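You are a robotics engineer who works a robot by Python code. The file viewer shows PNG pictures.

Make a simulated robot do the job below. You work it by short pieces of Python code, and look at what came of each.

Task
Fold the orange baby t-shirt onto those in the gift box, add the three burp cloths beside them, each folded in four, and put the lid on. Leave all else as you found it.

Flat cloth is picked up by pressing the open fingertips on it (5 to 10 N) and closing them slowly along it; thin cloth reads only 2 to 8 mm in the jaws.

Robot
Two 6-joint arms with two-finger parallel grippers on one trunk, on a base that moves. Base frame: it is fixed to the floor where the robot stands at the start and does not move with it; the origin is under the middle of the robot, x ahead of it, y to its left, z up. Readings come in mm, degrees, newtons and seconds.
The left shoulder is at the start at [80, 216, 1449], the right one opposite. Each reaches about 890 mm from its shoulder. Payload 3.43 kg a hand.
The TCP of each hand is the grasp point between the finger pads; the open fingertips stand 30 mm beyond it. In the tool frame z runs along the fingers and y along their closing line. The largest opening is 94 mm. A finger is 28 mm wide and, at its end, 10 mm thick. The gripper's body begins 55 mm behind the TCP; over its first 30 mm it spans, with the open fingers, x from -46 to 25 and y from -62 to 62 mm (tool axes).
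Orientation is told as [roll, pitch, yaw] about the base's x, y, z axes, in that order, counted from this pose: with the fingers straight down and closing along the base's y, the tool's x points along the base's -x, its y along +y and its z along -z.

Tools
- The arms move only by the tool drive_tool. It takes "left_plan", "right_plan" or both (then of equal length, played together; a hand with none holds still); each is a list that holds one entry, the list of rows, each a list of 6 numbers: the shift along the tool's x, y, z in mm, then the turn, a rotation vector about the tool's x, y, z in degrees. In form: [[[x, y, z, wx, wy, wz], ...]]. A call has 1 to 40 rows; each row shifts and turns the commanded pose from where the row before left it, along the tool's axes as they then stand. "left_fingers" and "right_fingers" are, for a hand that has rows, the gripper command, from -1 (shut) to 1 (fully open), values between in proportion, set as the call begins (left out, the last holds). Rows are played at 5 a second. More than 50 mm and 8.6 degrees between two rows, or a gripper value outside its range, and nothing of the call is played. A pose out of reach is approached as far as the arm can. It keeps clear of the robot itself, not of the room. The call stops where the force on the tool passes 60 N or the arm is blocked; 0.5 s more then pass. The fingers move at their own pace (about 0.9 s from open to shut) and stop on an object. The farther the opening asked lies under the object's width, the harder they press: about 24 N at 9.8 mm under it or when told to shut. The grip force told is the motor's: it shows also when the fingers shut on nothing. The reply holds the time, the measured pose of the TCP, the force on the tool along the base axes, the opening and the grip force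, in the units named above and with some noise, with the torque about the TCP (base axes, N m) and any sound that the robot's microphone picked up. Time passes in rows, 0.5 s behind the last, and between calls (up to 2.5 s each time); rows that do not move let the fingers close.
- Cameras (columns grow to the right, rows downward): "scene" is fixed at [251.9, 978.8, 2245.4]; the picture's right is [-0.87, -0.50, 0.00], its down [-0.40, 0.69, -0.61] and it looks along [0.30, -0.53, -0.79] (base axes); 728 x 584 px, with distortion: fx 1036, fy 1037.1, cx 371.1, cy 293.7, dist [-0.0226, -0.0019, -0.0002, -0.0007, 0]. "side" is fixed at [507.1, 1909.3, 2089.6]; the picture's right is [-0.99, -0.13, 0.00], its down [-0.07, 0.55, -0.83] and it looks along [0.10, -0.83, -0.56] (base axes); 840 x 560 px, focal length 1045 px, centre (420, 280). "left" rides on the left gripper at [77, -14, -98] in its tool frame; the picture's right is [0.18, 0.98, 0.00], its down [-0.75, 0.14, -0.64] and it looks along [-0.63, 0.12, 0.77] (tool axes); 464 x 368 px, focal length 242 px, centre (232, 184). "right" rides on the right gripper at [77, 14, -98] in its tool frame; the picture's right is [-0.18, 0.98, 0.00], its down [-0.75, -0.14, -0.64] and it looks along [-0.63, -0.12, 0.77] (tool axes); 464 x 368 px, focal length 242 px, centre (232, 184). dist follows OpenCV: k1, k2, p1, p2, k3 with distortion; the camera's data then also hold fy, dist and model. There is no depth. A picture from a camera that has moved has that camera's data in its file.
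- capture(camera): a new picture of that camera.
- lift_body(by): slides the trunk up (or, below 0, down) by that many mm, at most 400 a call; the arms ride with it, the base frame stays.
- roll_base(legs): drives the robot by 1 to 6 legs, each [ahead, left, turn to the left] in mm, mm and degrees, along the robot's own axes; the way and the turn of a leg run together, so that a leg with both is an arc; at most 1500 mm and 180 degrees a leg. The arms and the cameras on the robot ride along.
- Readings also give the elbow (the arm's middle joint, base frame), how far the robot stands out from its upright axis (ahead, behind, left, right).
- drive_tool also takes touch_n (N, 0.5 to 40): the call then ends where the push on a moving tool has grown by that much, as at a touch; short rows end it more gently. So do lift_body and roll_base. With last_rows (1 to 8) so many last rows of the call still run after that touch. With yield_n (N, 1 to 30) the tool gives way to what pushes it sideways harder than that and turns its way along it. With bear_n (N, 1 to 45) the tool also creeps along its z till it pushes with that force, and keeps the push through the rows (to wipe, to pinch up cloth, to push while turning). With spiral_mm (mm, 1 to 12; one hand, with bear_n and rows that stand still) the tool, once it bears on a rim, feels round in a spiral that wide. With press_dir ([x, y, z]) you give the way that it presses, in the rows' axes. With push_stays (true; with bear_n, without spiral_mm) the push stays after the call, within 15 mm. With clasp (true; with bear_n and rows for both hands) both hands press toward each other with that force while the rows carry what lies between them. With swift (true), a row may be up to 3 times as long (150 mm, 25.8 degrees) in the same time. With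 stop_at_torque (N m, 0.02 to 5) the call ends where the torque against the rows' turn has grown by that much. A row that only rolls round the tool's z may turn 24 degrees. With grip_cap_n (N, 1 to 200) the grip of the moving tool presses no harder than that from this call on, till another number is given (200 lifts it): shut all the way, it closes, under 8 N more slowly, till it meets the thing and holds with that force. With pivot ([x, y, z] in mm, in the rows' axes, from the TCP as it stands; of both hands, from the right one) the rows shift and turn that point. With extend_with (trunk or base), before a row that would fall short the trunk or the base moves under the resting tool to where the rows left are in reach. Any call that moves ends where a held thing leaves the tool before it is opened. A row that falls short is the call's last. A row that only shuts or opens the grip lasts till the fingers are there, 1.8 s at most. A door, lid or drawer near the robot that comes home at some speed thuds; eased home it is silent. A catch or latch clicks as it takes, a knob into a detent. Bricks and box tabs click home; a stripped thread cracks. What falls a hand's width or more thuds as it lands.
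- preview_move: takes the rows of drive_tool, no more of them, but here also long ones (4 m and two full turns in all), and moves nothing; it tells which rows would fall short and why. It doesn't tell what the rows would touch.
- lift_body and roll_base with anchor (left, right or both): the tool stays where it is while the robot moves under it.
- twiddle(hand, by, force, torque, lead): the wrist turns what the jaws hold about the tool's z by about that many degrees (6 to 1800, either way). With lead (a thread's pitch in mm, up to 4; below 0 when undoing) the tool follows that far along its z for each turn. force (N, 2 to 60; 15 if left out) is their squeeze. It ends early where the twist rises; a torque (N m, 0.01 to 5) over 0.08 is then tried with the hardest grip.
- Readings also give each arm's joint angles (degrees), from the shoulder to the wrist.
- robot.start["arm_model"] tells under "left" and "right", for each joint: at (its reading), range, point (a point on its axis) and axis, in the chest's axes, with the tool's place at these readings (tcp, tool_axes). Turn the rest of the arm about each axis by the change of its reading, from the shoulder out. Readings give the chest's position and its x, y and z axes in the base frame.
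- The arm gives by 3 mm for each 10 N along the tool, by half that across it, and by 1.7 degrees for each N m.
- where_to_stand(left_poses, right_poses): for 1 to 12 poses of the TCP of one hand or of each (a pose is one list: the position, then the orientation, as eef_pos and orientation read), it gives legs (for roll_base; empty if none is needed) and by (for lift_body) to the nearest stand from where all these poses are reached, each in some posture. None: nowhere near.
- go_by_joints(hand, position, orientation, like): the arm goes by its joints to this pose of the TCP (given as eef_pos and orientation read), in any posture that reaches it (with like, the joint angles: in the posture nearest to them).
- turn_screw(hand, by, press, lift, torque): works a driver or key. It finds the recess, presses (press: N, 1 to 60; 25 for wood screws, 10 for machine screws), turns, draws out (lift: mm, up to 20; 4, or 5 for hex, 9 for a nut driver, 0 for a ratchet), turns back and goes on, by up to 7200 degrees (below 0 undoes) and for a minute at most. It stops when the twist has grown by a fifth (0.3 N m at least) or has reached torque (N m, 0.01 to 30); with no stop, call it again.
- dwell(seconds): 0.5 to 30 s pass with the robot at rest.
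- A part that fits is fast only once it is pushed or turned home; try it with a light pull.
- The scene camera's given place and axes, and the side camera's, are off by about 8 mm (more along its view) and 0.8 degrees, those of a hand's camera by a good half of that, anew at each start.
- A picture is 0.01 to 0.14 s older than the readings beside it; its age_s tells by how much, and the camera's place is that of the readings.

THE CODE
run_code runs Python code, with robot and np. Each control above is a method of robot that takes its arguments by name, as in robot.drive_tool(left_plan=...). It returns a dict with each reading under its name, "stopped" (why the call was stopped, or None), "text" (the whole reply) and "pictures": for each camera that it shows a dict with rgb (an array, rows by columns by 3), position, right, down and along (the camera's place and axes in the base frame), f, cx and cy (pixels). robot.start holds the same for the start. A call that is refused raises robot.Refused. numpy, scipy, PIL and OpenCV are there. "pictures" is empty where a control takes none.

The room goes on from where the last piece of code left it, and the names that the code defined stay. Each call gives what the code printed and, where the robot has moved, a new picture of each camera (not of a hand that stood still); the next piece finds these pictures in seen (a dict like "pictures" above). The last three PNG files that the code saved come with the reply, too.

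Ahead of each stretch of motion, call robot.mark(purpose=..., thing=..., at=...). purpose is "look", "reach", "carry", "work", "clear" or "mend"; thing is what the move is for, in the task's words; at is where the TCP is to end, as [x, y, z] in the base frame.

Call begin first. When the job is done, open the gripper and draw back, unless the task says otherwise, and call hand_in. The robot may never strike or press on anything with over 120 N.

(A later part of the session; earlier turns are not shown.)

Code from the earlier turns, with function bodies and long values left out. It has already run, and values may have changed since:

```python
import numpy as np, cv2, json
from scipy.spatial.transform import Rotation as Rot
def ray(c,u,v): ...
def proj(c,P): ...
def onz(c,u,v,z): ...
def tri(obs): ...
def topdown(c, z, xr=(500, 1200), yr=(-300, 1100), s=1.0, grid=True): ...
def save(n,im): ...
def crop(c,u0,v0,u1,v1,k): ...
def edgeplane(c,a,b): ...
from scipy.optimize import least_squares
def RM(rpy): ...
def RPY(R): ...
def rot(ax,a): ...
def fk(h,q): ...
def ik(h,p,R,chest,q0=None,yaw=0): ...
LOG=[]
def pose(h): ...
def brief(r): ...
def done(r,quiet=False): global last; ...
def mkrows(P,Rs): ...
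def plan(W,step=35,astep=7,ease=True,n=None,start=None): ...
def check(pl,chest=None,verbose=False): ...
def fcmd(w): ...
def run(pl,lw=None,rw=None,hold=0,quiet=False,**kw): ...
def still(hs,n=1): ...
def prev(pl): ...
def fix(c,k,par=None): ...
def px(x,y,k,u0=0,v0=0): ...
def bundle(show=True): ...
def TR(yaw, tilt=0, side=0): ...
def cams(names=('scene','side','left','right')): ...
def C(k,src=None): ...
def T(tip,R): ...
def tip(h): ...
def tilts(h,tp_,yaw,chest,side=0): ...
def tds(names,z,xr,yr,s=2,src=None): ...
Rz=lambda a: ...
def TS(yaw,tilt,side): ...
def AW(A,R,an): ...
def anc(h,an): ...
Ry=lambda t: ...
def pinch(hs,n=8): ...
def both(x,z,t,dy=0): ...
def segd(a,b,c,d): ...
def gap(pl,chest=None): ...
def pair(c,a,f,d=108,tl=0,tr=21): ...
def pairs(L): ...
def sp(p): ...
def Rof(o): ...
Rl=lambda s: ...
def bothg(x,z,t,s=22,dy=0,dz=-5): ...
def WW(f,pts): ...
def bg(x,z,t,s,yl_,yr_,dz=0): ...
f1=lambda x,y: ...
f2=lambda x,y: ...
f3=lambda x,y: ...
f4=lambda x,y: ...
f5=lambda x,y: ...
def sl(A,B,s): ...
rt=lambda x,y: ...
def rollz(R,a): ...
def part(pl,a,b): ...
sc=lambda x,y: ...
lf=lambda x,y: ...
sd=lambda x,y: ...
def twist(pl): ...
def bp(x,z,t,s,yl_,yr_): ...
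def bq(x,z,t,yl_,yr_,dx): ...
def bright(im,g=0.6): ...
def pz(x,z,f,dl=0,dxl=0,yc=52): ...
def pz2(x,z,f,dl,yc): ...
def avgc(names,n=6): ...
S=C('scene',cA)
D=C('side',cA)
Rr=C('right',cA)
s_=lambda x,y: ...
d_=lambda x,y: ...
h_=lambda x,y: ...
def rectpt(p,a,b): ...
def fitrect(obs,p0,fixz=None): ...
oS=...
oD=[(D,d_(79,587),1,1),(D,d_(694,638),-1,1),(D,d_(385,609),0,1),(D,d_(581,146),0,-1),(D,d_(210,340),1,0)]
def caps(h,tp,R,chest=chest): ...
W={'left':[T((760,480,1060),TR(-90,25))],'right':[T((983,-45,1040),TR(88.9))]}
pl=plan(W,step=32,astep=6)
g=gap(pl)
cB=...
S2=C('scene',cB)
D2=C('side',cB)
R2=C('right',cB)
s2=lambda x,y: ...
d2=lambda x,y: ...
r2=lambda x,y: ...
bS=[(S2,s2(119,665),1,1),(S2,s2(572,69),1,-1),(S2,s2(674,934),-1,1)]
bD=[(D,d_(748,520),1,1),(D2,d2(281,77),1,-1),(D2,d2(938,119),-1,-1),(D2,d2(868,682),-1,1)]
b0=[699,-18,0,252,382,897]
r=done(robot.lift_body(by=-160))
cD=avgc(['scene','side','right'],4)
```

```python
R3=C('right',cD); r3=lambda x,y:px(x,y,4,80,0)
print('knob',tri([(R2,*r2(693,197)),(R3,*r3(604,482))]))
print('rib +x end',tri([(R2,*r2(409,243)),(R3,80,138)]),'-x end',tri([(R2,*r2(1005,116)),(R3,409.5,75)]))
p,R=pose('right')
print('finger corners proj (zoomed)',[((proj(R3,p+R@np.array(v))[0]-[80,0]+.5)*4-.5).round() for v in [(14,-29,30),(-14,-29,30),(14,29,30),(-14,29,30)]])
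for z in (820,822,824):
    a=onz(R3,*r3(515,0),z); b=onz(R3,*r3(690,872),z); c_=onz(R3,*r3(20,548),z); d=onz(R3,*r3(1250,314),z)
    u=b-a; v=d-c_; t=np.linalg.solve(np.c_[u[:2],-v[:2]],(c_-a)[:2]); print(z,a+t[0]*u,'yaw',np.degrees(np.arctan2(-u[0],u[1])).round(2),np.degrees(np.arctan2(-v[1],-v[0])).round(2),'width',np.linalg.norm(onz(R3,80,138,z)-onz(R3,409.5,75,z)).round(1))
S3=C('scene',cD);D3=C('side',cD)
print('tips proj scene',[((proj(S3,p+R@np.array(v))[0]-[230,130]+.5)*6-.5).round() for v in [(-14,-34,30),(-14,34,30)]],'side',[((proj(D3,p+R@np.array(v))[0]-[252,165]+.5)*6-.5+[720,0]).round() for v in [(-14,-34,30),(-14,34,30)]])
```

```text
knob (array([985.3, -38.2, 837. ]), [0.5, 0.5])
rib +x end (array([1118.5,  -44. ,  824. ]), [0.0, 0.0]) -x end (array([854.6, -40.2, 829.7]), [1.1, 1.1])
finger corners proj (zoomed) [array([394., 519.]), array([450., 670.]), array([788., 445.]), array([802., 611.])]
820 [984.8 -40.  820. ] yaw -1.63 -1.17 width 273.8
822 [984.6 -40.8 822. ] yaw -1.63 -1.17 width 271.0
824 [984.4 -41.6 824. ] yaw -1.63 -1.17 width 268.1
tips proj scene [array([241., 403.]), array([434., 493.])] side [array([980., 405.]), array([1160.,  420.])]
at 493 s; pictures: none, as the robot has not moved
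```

```python
pl=plan({'right':[T((984.8,-42.5,852),TR(88.9)),T((984.8,-42.5,827),TR(88.9))]},step=16)
check(pl)
r=robot.preview_move(**{h+'_plan':[v[0][:40]] for h,v in pl.items()}); print(r['text'])
if 'every row' in r['text']:
    robot.mark(purpose='reach',thing='lid',at=[985,-42,857])
    r=run(pl,rw=48); print(tip('right'))
    if not r['stopped']:
        r=run(still(['right'],2),rw=0,grip_cap_n=200)
    cE=avgc(['scene','side','right'],4)
    save('c',crop(cE['right'],0,0,464,260,3))
    save('a',np.hstack([crop(cE['scene'],230,130,350,250,6),crop(cE['side'],252,165,372,285,6)]))
    print(tip('right'),pose('right')[1].round(3))
```

```text
right rows 5 max err 0.0 at 3 lowest elbow [ 661.9  -37.3 1104.7] q min [  1.  44.   0.  42.  -0. -98. -90.] max [  1.  46.   0.  55.  -0. -87. -90.]
every row is in reach
t 494.4 stopped None chest [ 303.6  183.  1339.8]
  left [746.5 481.2 926.8] [ 25.4  -0.1 -89.6] F [ 2.5  1.4 -0.7] w 23.6 g 0.1 q [  16.   -6.    0.  128.    7.  -97. -104.]
  right [984.4 -42.8 856.8] [-0.1  0.  88.8] F [-2.4 -0.2 -0.6] w 48.0 g 0.0 q [  1.  45.   0.  42.   0. -88. -90.]
   right joints allow a turn about the tool's z of: [260.0, -80.0]
[984.5 -42.8 826.8]
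t 495.5 stopped None chest [ 303.4  183.  1339.8]
  left [746.3 481.2 926.8] [ 25.4  -0.1 -89.6] F [ 2.5  1.5 -0.6] w 23.6 g 0.1 q [  16.   -6.    0.  128.    7.  -97. -104.]
  right [984.6 -42.8 856.8] [ 0.  -0.3 88.8] F [-1.7 -0.8  1. ] w 32.8 g 24.5 q [  1.  46.   0.  42.   0. -88. -90.]
   right joints allow a turn about the tool's z of: [260.0, -80.0]
[984.6 -42.6 826.8] [[-0. -1.  0.]
 [-1.  0.  0.]
 [-0.  0. -1.]]
at 496 s; pictures: scene, right, side, c.png, a.png
```

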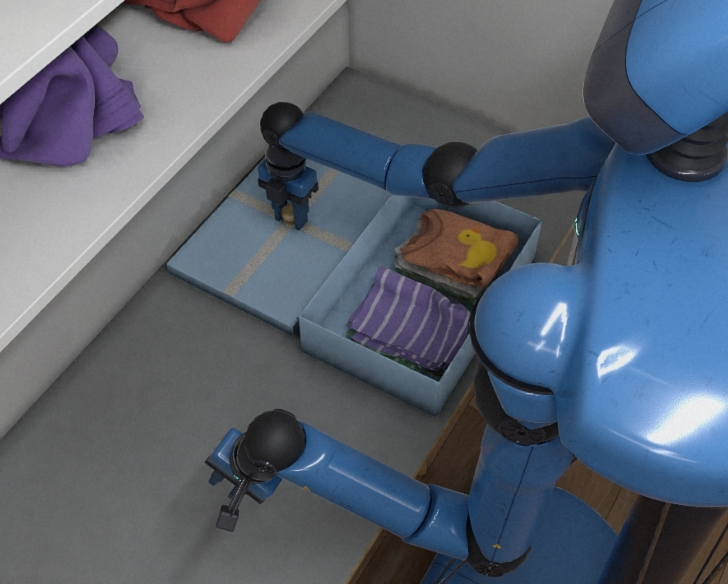

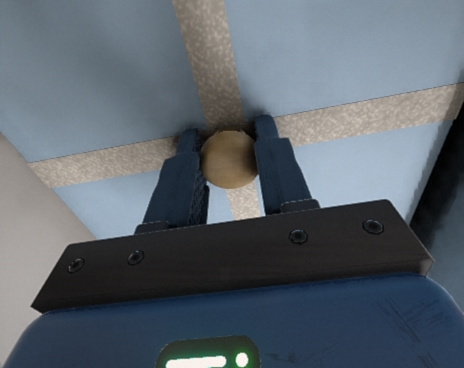

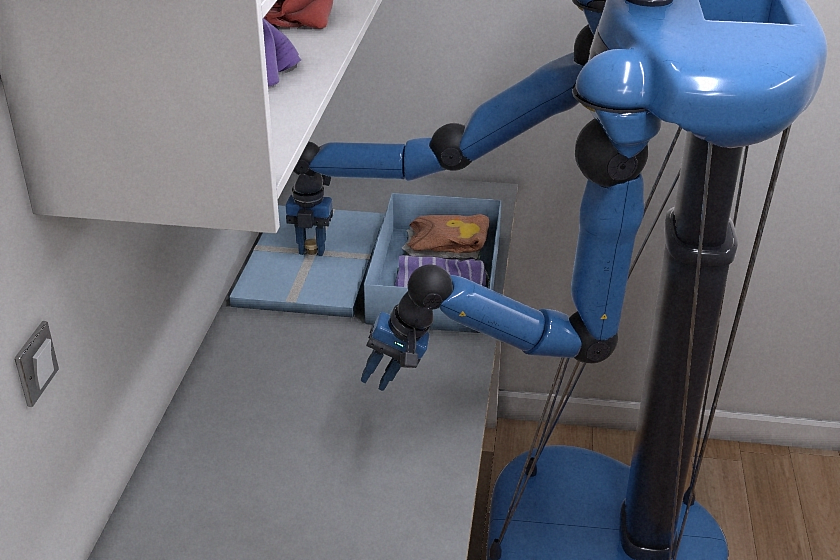

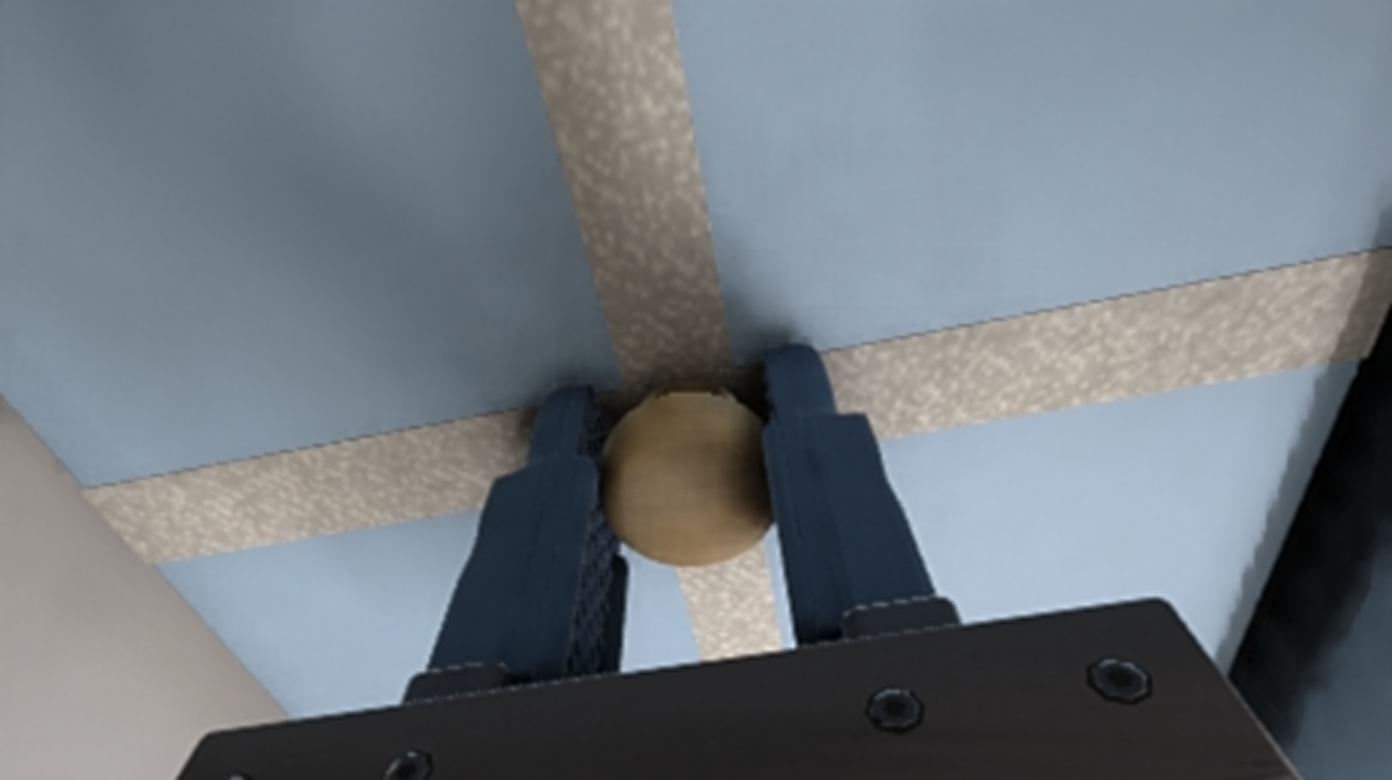

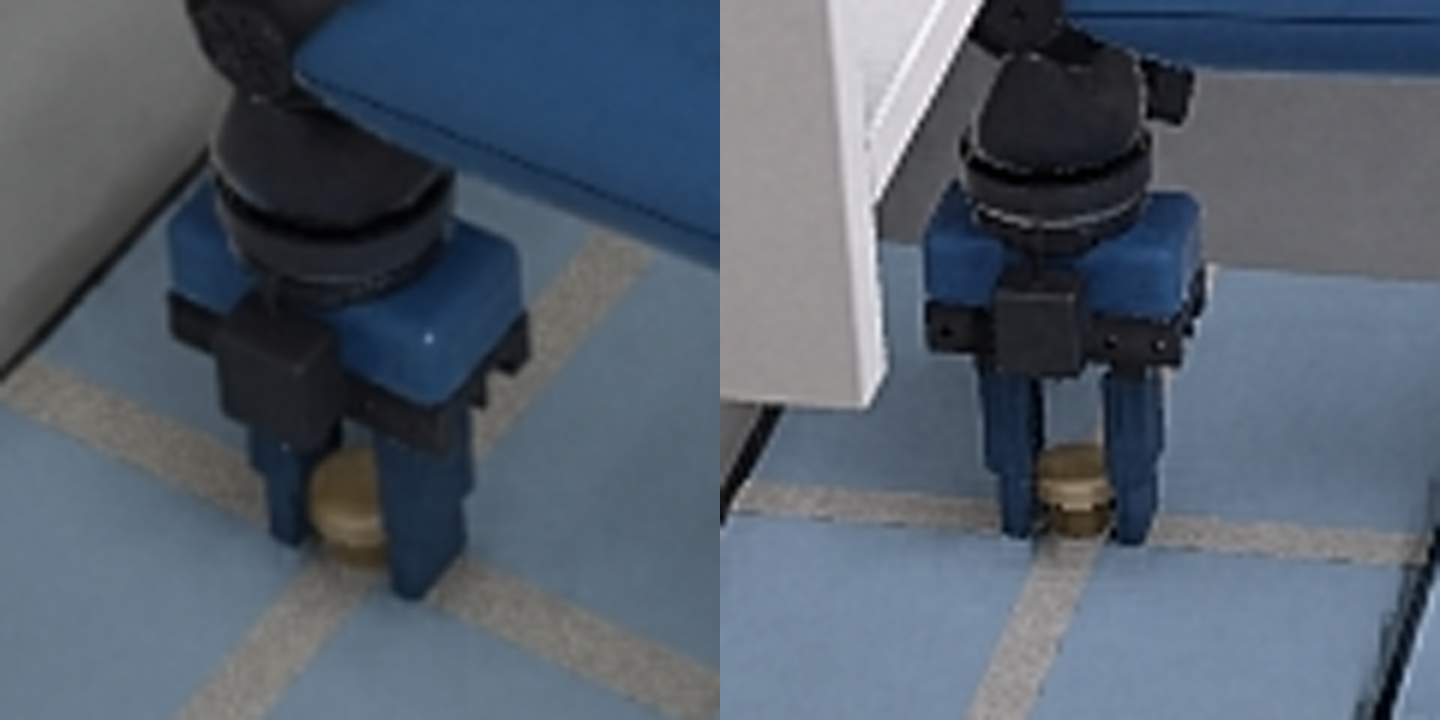

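```python
robot.mark(purpose='carry',thing='lid',at=[985,-43,1017])
r=done(robot.lift_body(by=160))
print(tip('right'))
cF=avgc(['scene','side','right'],4)
save('c',np.vstack([crop(cE['right'],0,0,464,240,2),crop(cF['right'],0,0,464,240,2)]))
save('a',crop(cF['scene'],120,60,450,360,4))
save('b',crop(cF['side'],200,110,520,345,4))
```

```text
t 498.0 stopped None chest [ 304.   182.9 1499.4]
  left [ 746.8  481.  1086.3] [ 25.3  -0.1 -89.6] F [0.8 1.2 0.6] w 23.6 g 0.1 q [  16.   -6.    0.  128.    7.  -97. -104.]
  right [ 984.3  -43.2 1015.5] [ 0.  -0.3 88.8] F [-0.5 -1.  -2.3] w 32.8 g 23.5 q [  1.  46.   0.  42.   0. -88. -90.]
[984.3 -43.  985.5]
at 498 s; pictures: scene, right, left, side, c.png, a.png, b.png
```

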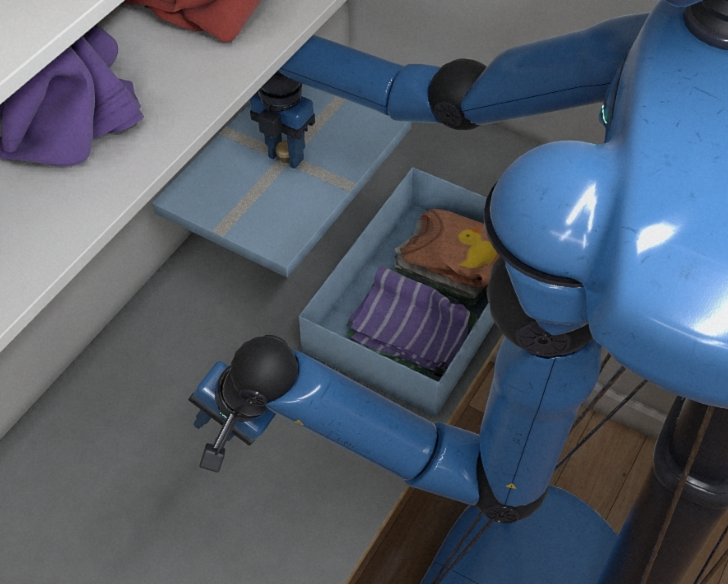

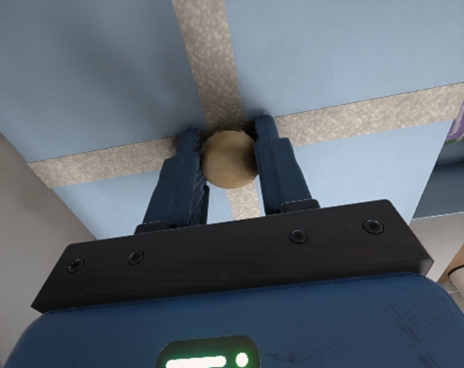

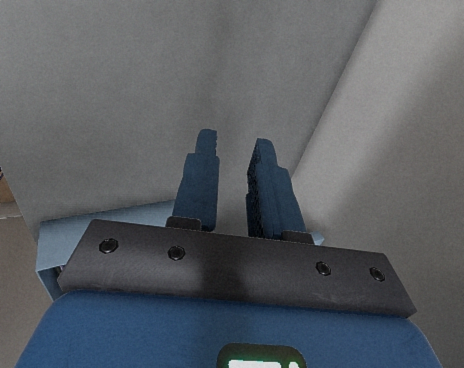

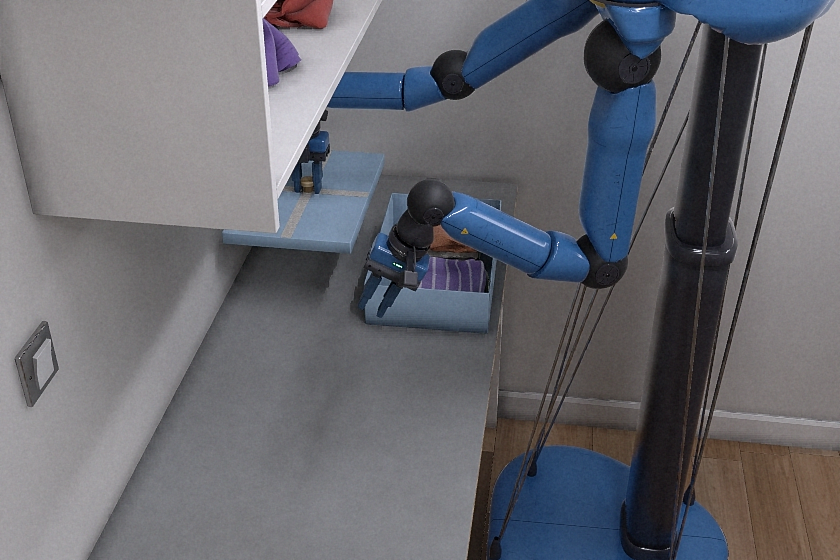

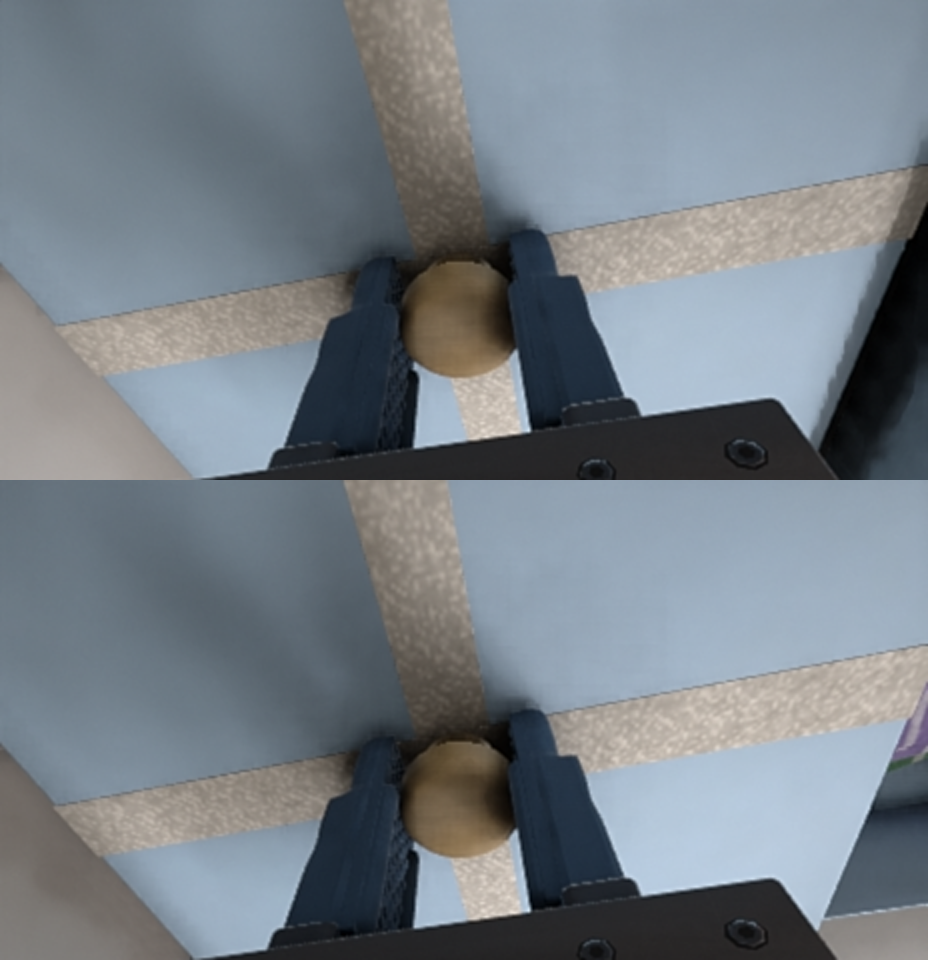

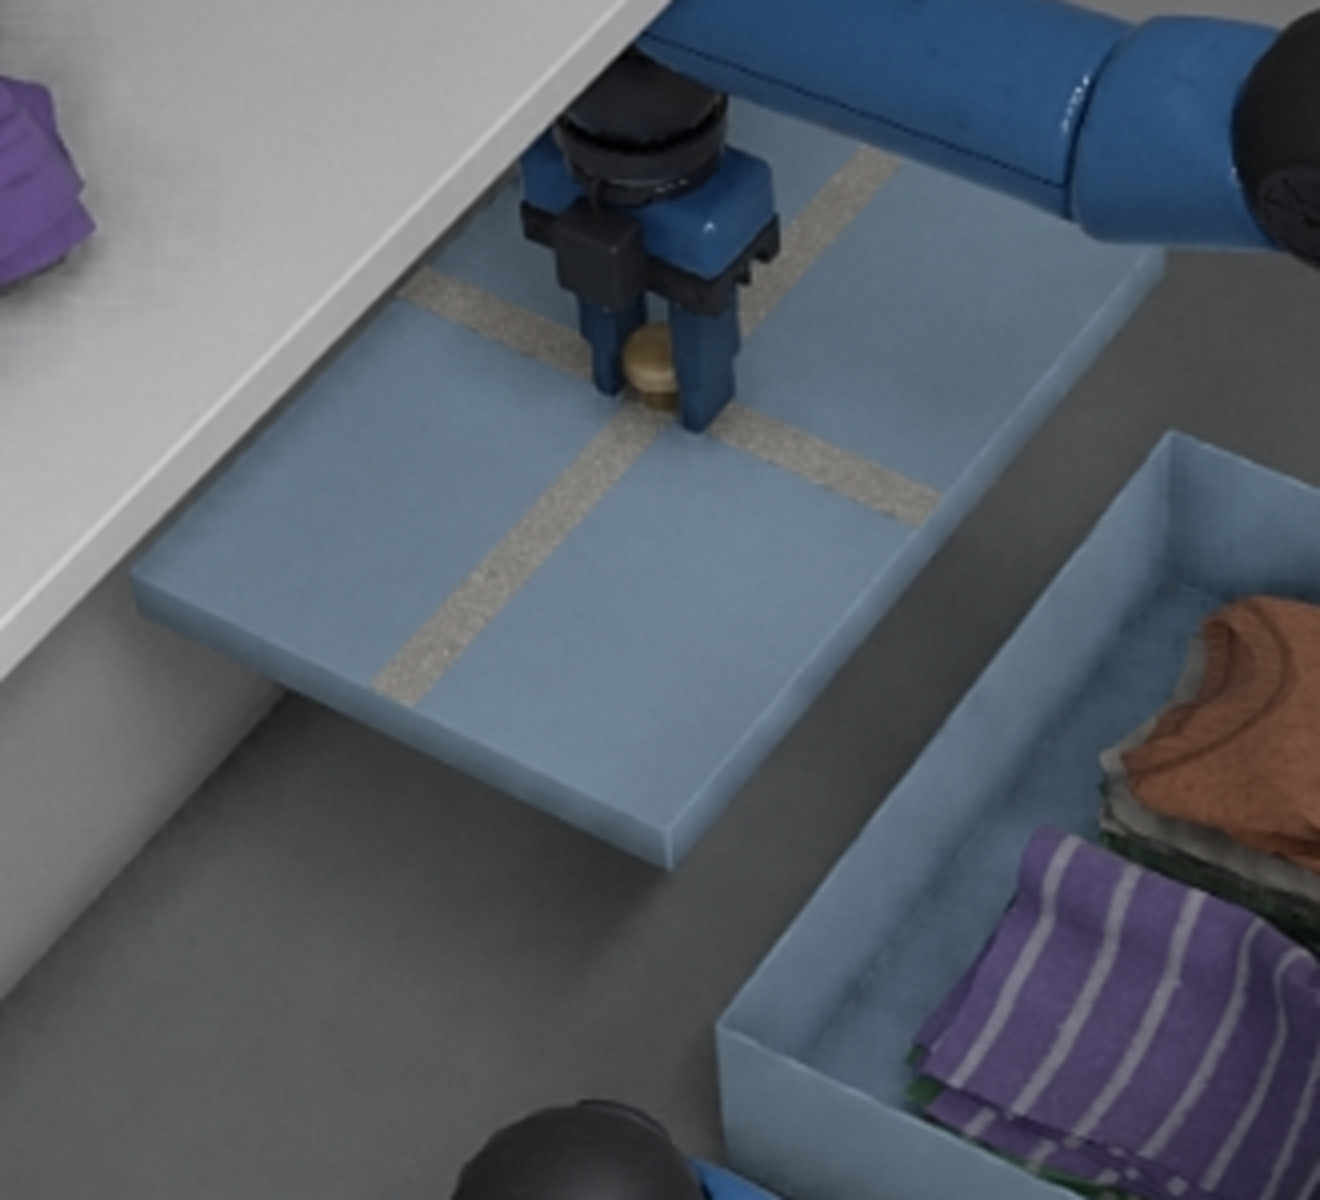

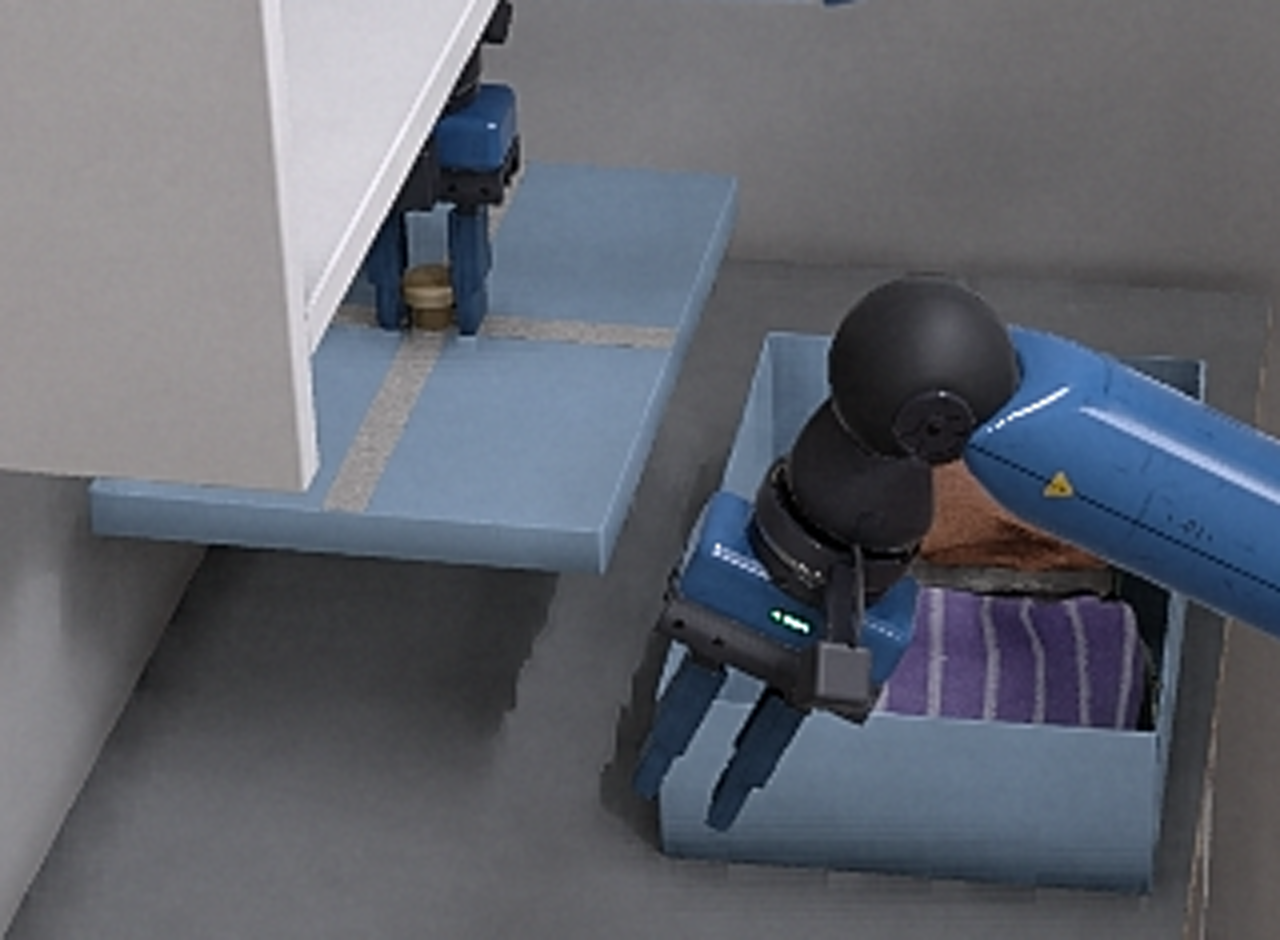

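```python
Rg=RM(LOG[-2]['right_orientation']); print(LOG[-2]['right_orientation'])
Rt=Rz(0.95)@Rg
pl=plan({'right':[T((850,-29,978),Rz(.5)@Rg),T((725,-15.5,953),Rt),T((699.6,-13.3,934),Rt)]},step=22,astep=4)
check(pl); gap(pl)
r=robot.preview_move(**{h+'_plan':[v[0][:40]] for h,v in pl.items()}); print(r['text'])
if 'every row' in r['text']:
    robot.mark(purpose='carry',thing='lid',at=[700,-13,964])
    r=run(pl,hold=2); print(tip('right'))
    cG=avgc(['scene','side','right'],6)
    save('c',np.vstack([crop(cE['right'],0,0,464,240,2),crop(cG['right'],0,0,464,240,2)]))
    save('a',crop(cG['scene'],270,130,520,430,4))
    save('b',crop(cG['side'],345,165,520,345,6))
```

```text
[0.0, -0.3, 88.8]
right rows 15 max err 0.0 at 15 lowest elbow [ 382.2  -32.6 1135.3] q min [  -3.   -6.    0.   42.    0. -107.  -90.] max [  1.  45.   0. 109.   0. -87. -86.]
gap fore-fore 430 fore-hand 488 hand-hand 495
every row is in reach
t 501.5 stopped None chest [ 303.6  182.9 1499.4]
  left [ 746.6  481.  1087. ] [ 25.4  -0.1 -89.6] F [0.5 1.3 0.6] w 23.6 g 0.1 q [  16.   -6.    0.  128.    7.  -98. -104.]
  right [699.3 -13.7 966.1] [ 0.1  0.  89.7] F [ 0.1 -0.9  0.5] w 32.8 g 24.2 q [  -3.   -6.    0.  109.    0. -103.  -86.]
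   right joints allow a turn about the tool's z of: [250.0, -80.0]
[699.2 -13.7 936.1]
at 502 s; pictures: scene, right, side, c.png, a.png, b.png
```

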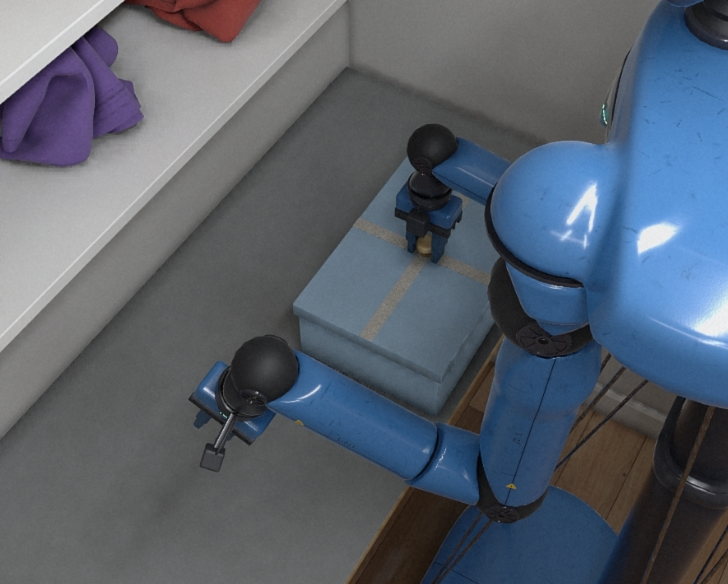

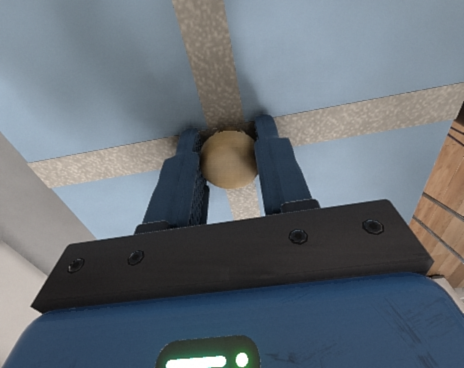

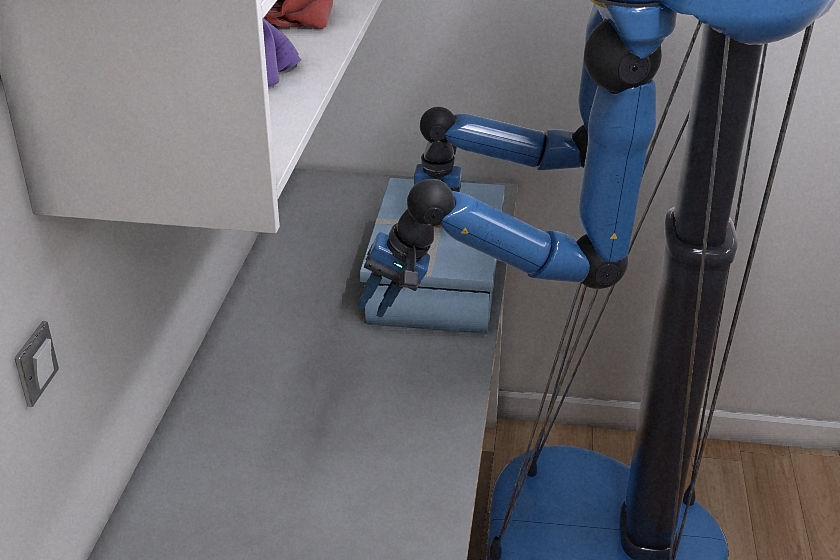

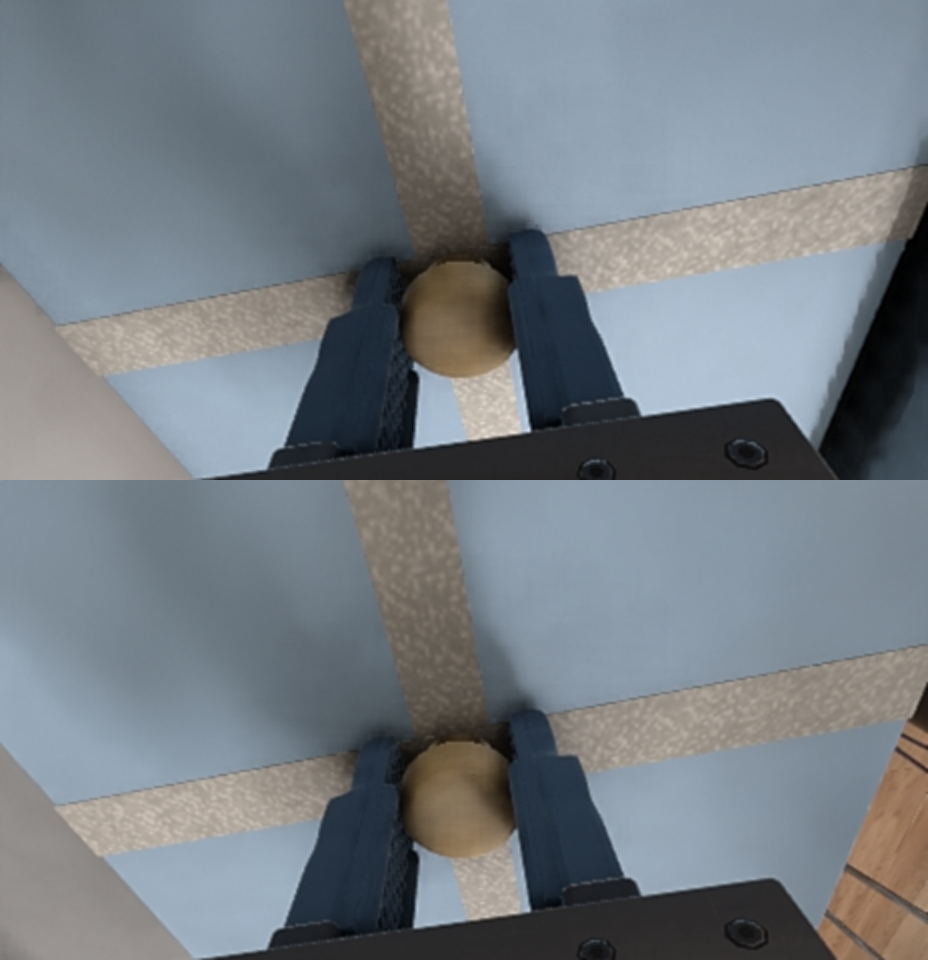

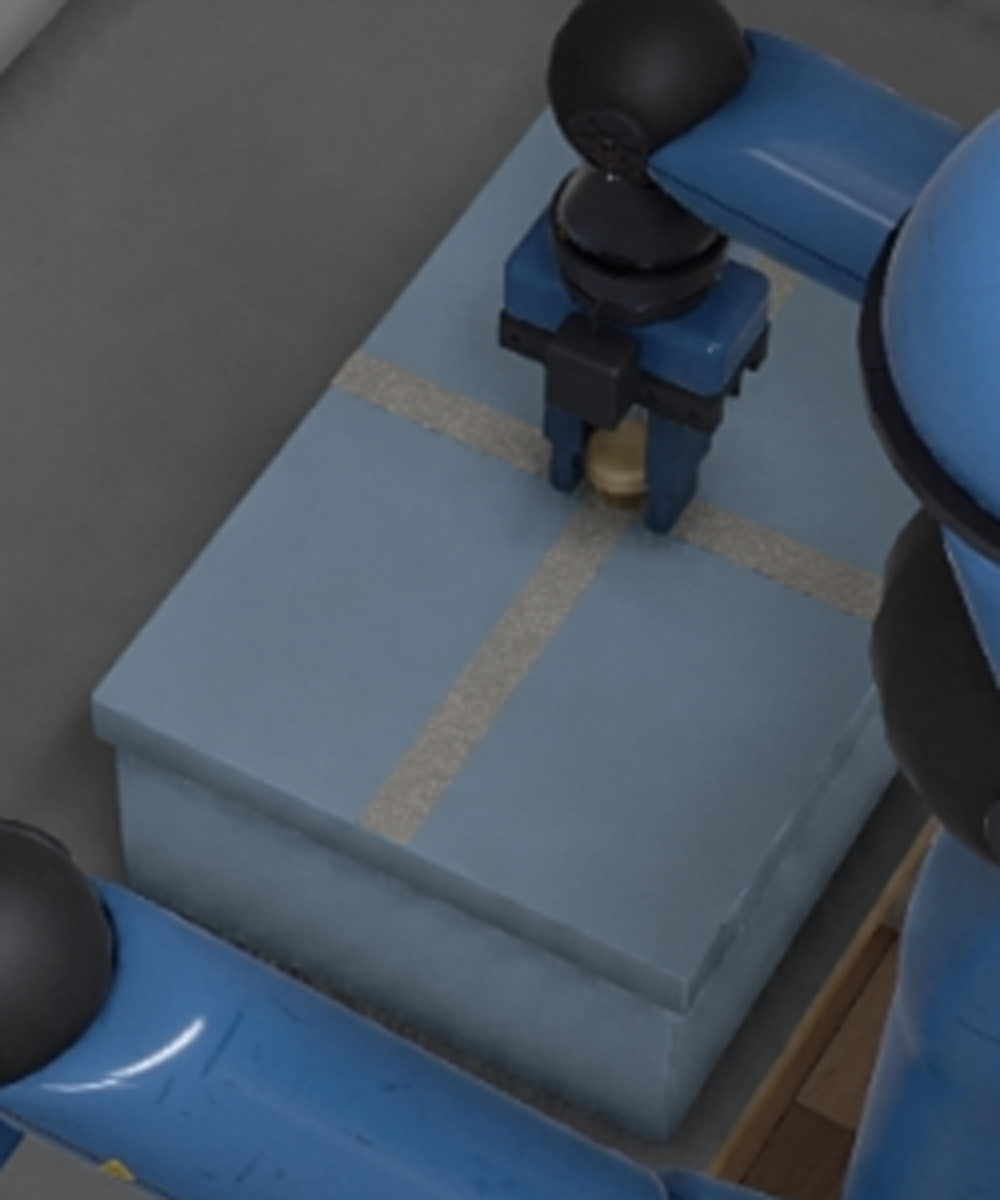

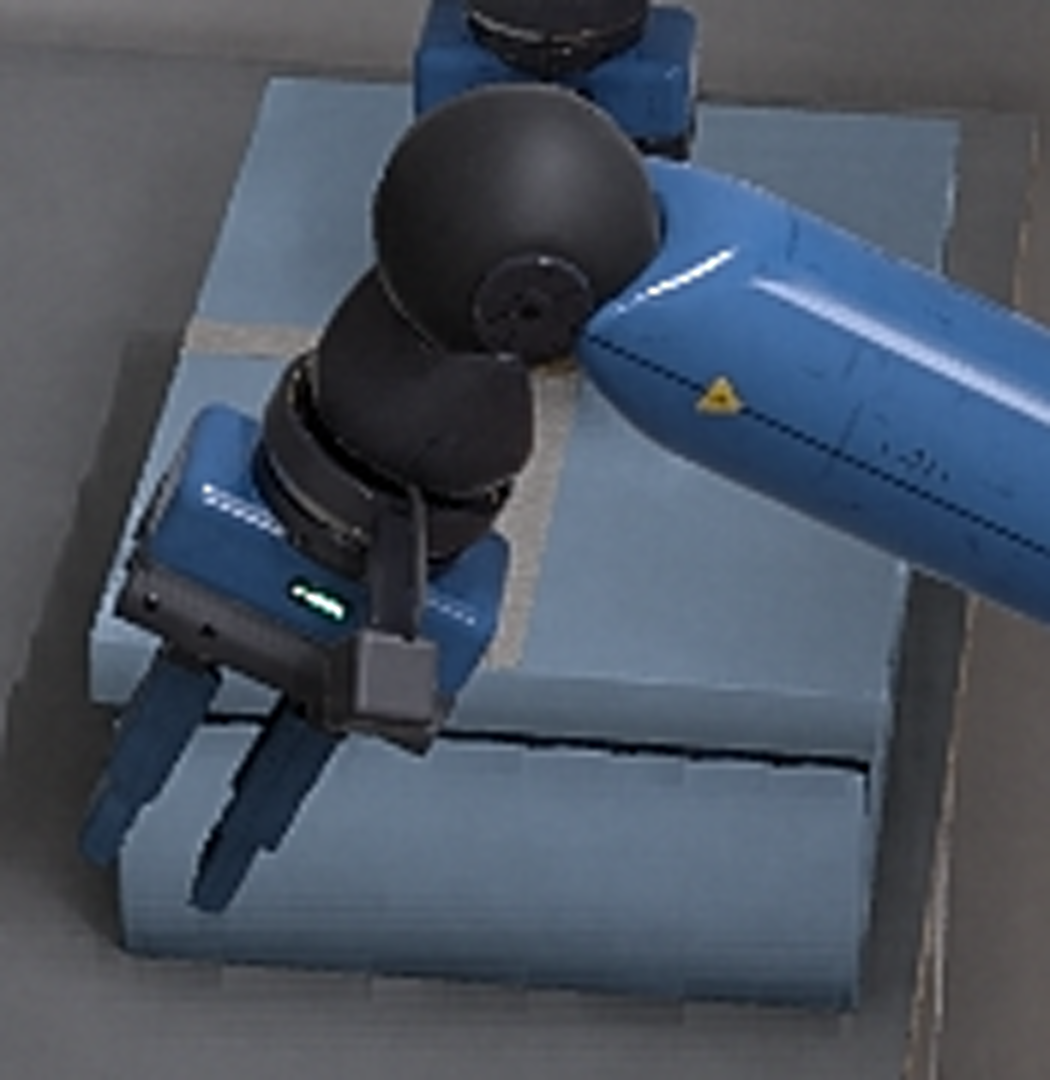

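```python
S4=C('scene',cG);D4=C('side',cG)
s4=lambda x,y:px(x,y,4,270,130); d4=lambda x,y:px(x,y,6,345,165)
oS4=[(S4,s4(92,698),1,1),(S4,s4(689,981),-1,1),(S4,s4(383,833),0,1),(S4,s4(345,369),1,0)]
oD4=[(D4,d4(90,640),1,1),(D4,d4(270,77),1,-1),(D4,d4(959,123),-1,-1),(D4,d4(884,697),-1,1),(D4,d4(190,334),1,0)]
p0=[699,-17,0,264,396,931]
print('both',*fitrect(oS4+oD4,p0)); print('side',*fitrect(oD4,p0,931)); print('scene',*fitrect(oS4,p0,931))
def fit6(obs,w=264,l=396):
    def pt(p,a,b): return p[:3]+Rot.from_euler('xyz',p[3:],degrees=True).apply([a*w/2,b*l/2,0])
    f=lambda p: np.concatenate([(proj(c,pt(p,a,b))[0]-np.array(uv))*np.linalg.norm(pt(p,a,b)-c['position'])/c['f'] for c,uv,a,b in obs])
    s=least_squares(f,np.array([699,-17,931,0,0,0.])); return s.x.round(2),s.fun.round(1)
print('6dof',*fit6(oS4+oD4))
print('box 6dof',*fit6(bS+bD,253.6,383.7))
print('lid on table 6dof',*fit6(oS+oD))
```

```text
both [699.7 -18.2  -0.3 265.7 397.4 931.9] [-0.3 -0.8 -0.2  0.1 -0.1  0.8  0.4 -0.4  0.6 -0.8  0.4  0.1 -0.4 -0.3  0.4  0.1 -0.8  1.1]
side [699.9 -19.7  -0.4 266.  398.3 931. ] [ 0.3 -0.8  0.6 -0.2 -0.1 -0.4  0.1  0.3 -0.8  1.   0. ]
scene [700.4 -18.7  -0.1 265.2 397.1 931. ] [ 0.  -0.4 -0.1 -0.4  0.1  0.8 -0.  -0.   0. ]
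6dof [699.7 -17.1 932.7  -0.1  -0.1  -0.3] [ 0.2 -0.4 -1.  -0.1 -0.3  0.9  0.5  0.1  1.5 -0.9  0.8 -0.2 -1.4 -0.4 -0.4 -0.  -0.1  1. ]
box 6dof [699.2 -16.4 897.9   0.   -0.   -0.2] [-0.9  0.  -0.4 -0.   1.3 -0.1 -0.2  0.3  1.3 -0.3 -0.4  0.2 -0.6 -0.1]
lid on table 6dof [983.5 -46.8 821.8   0.1   0.1  -1.1] [ 0.2  0.  -0.  -0.8  0.3 -0.9 -0.1  1.1  0.4  0.6  0.   0.8  0.6 -0.9 -0.4 -0.4 -0.1  0.8  0.7  0.  -1.7 -0. ]
at 502 s; pictures: none, as the robot has not moved
```

```python
p,R=pose('right'); t0=tip('right'); Rt=Rz(0.1)@R
pl=plan({'right':[T(t0+[-0.3,1.4,-8],Rt),T([t0[0]-.3,t0[1]+1.4,899],Rt)]},step=5,ease=False)
robot.mark(purpose='carry',thing='lid',at=[699,-12,935])
r=run(pl,touch_n=7); print(tip('right')); print(r['text'][:900])
```

```text
t 503.9 stopped stopped in row 8 (right hand): the force on the tool changed by as much as was asked; the commanded pose now lies on the row's line, as far along as the tool got chest [ 304.1  182.8 1499.4]
  left [ 747.   480.9 1086.8] [ 25.4  -0.1 -89.6] F [ 1.2  2.  -0.4] w 23.6 g 0.1 q [  16.   -6.    0.  128.    7.  -98. -104.]
  right [699.4 -12.3 934.5] [ 0.1  0.  89.7] F [-1.5 -1.7 -1.2] w 32.8 g 24.2 q [ -4.  -6.   0. 104.   0. -98. -86.]
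   right joints allow a turn about the tool's z of: [250.0, -80.0] | stopped in row 8 (right hand): the force on the tool changed by as much as was asked; the commanded pose now lies on the row's line, as far along as the tool got
[699.3 -12.3 904.5]
time: 503.9
left_eef_pos: [747.0, 480.9, 1086.8]
left_orientation: [25.4, -0.1, -89.6]
left_contact_force: [1.2, 2.0, -0.4]
left_moment: [-0.54, 0.05, 0.22]
left_width: 23.6
left_grasp_force: 0.1
left_joint angles: [16.3, -6.0, 0.0, 128.0, 7.0, -97.5, -103.6]
left_elbow: [382.0, 399.0, 1135.0]
right_eef_pos: [699.4, -12.3, 934.5]
right_orientation: [0.1, 0.0, 89.7]
right_contact_force: [-1.5, -1.7, -1.2]
right_moment: [0.02, -0.18, -0.05]
right_width: 32.8
right_grasp_force: 24.2
right_joint angles: [-3.5, -6.5, 0.0, 104.0, 0.0, -97.5, -86.1]
right_elbow: [380.0, -33.0, 1135.0]
right joints allow a turn about the tool's z of: [250.0, -80.0]
trunk travel left (down, up): [-831.0, 9.0]
robot x, y, heading: [307.4, 179.7, 0.3]
stands out: [480.0, 410.0, 400.0, 340.0]
chest position: [304.1, 182.8, 1499.4]
chest axes: [[1.0, 0.0039, -0.0005], [-0.0039, 1.0, 0.0001], [0.0005, -0.0001, 1.0]]
s
at 504 s; pictures: scene, right, side
```

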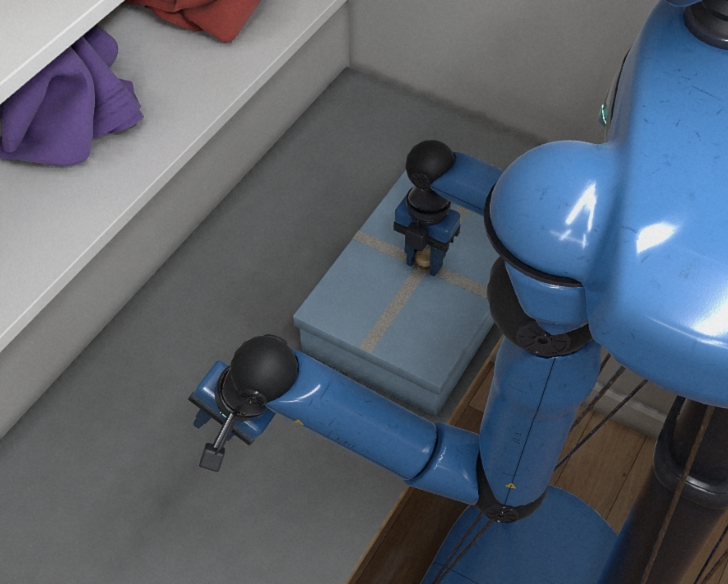

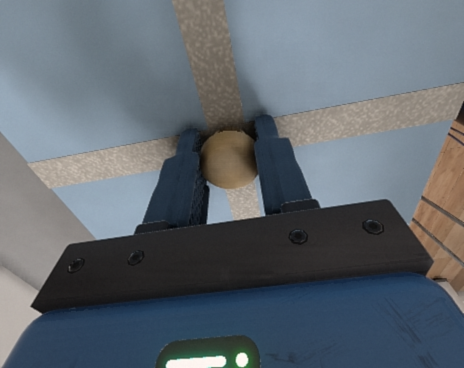

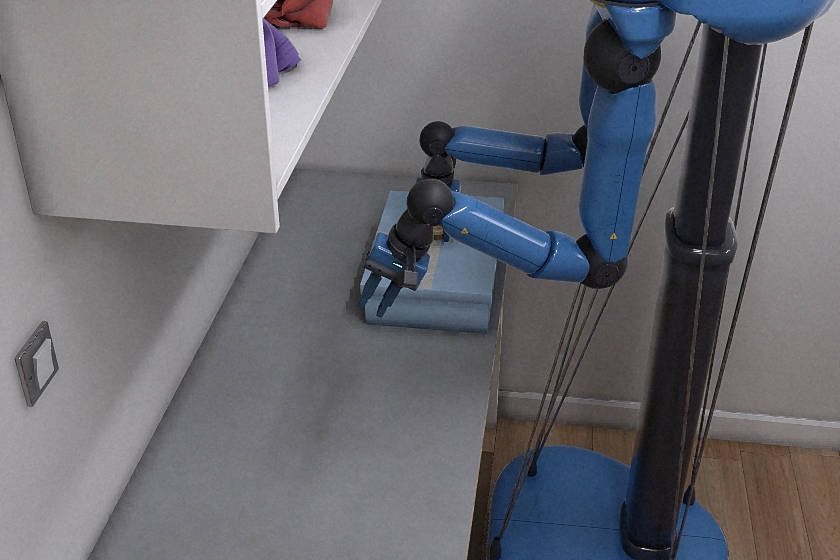

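```python
robot.mark(purpose='work',thing='lid',at=[699,-12,934])
r=run(still(['right'],4),bear_n=10); print(tip('right')); print([l for l in r['text'].split('\n') if 'sound' in l or 'mean' in l])
cH=avgc(['scene','side','right'],6)
save('c',np.vstack([crop(cG['right'],0,0,464,240,2),crop(cH['right'],0,0,464,240,2)]))
save('a',crop(cH['scene'],270,130,520,430,4))
save('b',crop(cH['side'],345,165,520,345,6))
```

```text
t 504.9 stopped None chest [ 302.3  183.3 1499.4]
  left [ 745.7  481.2 1087. ] [ 25.4  -0.1 -89.6] F [ 2.2  1.1 -0.6] w 23.6 g 0.1 q [  16.   -6.    0.  128.    7.  -98. -104.]
  right [699.  -12.3 934. ] [ 0.1  0.  89.7] F [-2.8 -2.2  8.8] w 32.8 g 24.4 q [ -3.  -6.   0. 104.   0. -97. -86.]
   right joints allow a turn about the tool's z of: [250.0, -80.0]
[698.9 -12.3 904. ]
['left_mean force: [2.12, 1.29, -0.69]', 'right_mean force: [-2.21, -2.18, 8.13]']
at 505 s; pictures: scene, side, c.png, a.png, b.png
```

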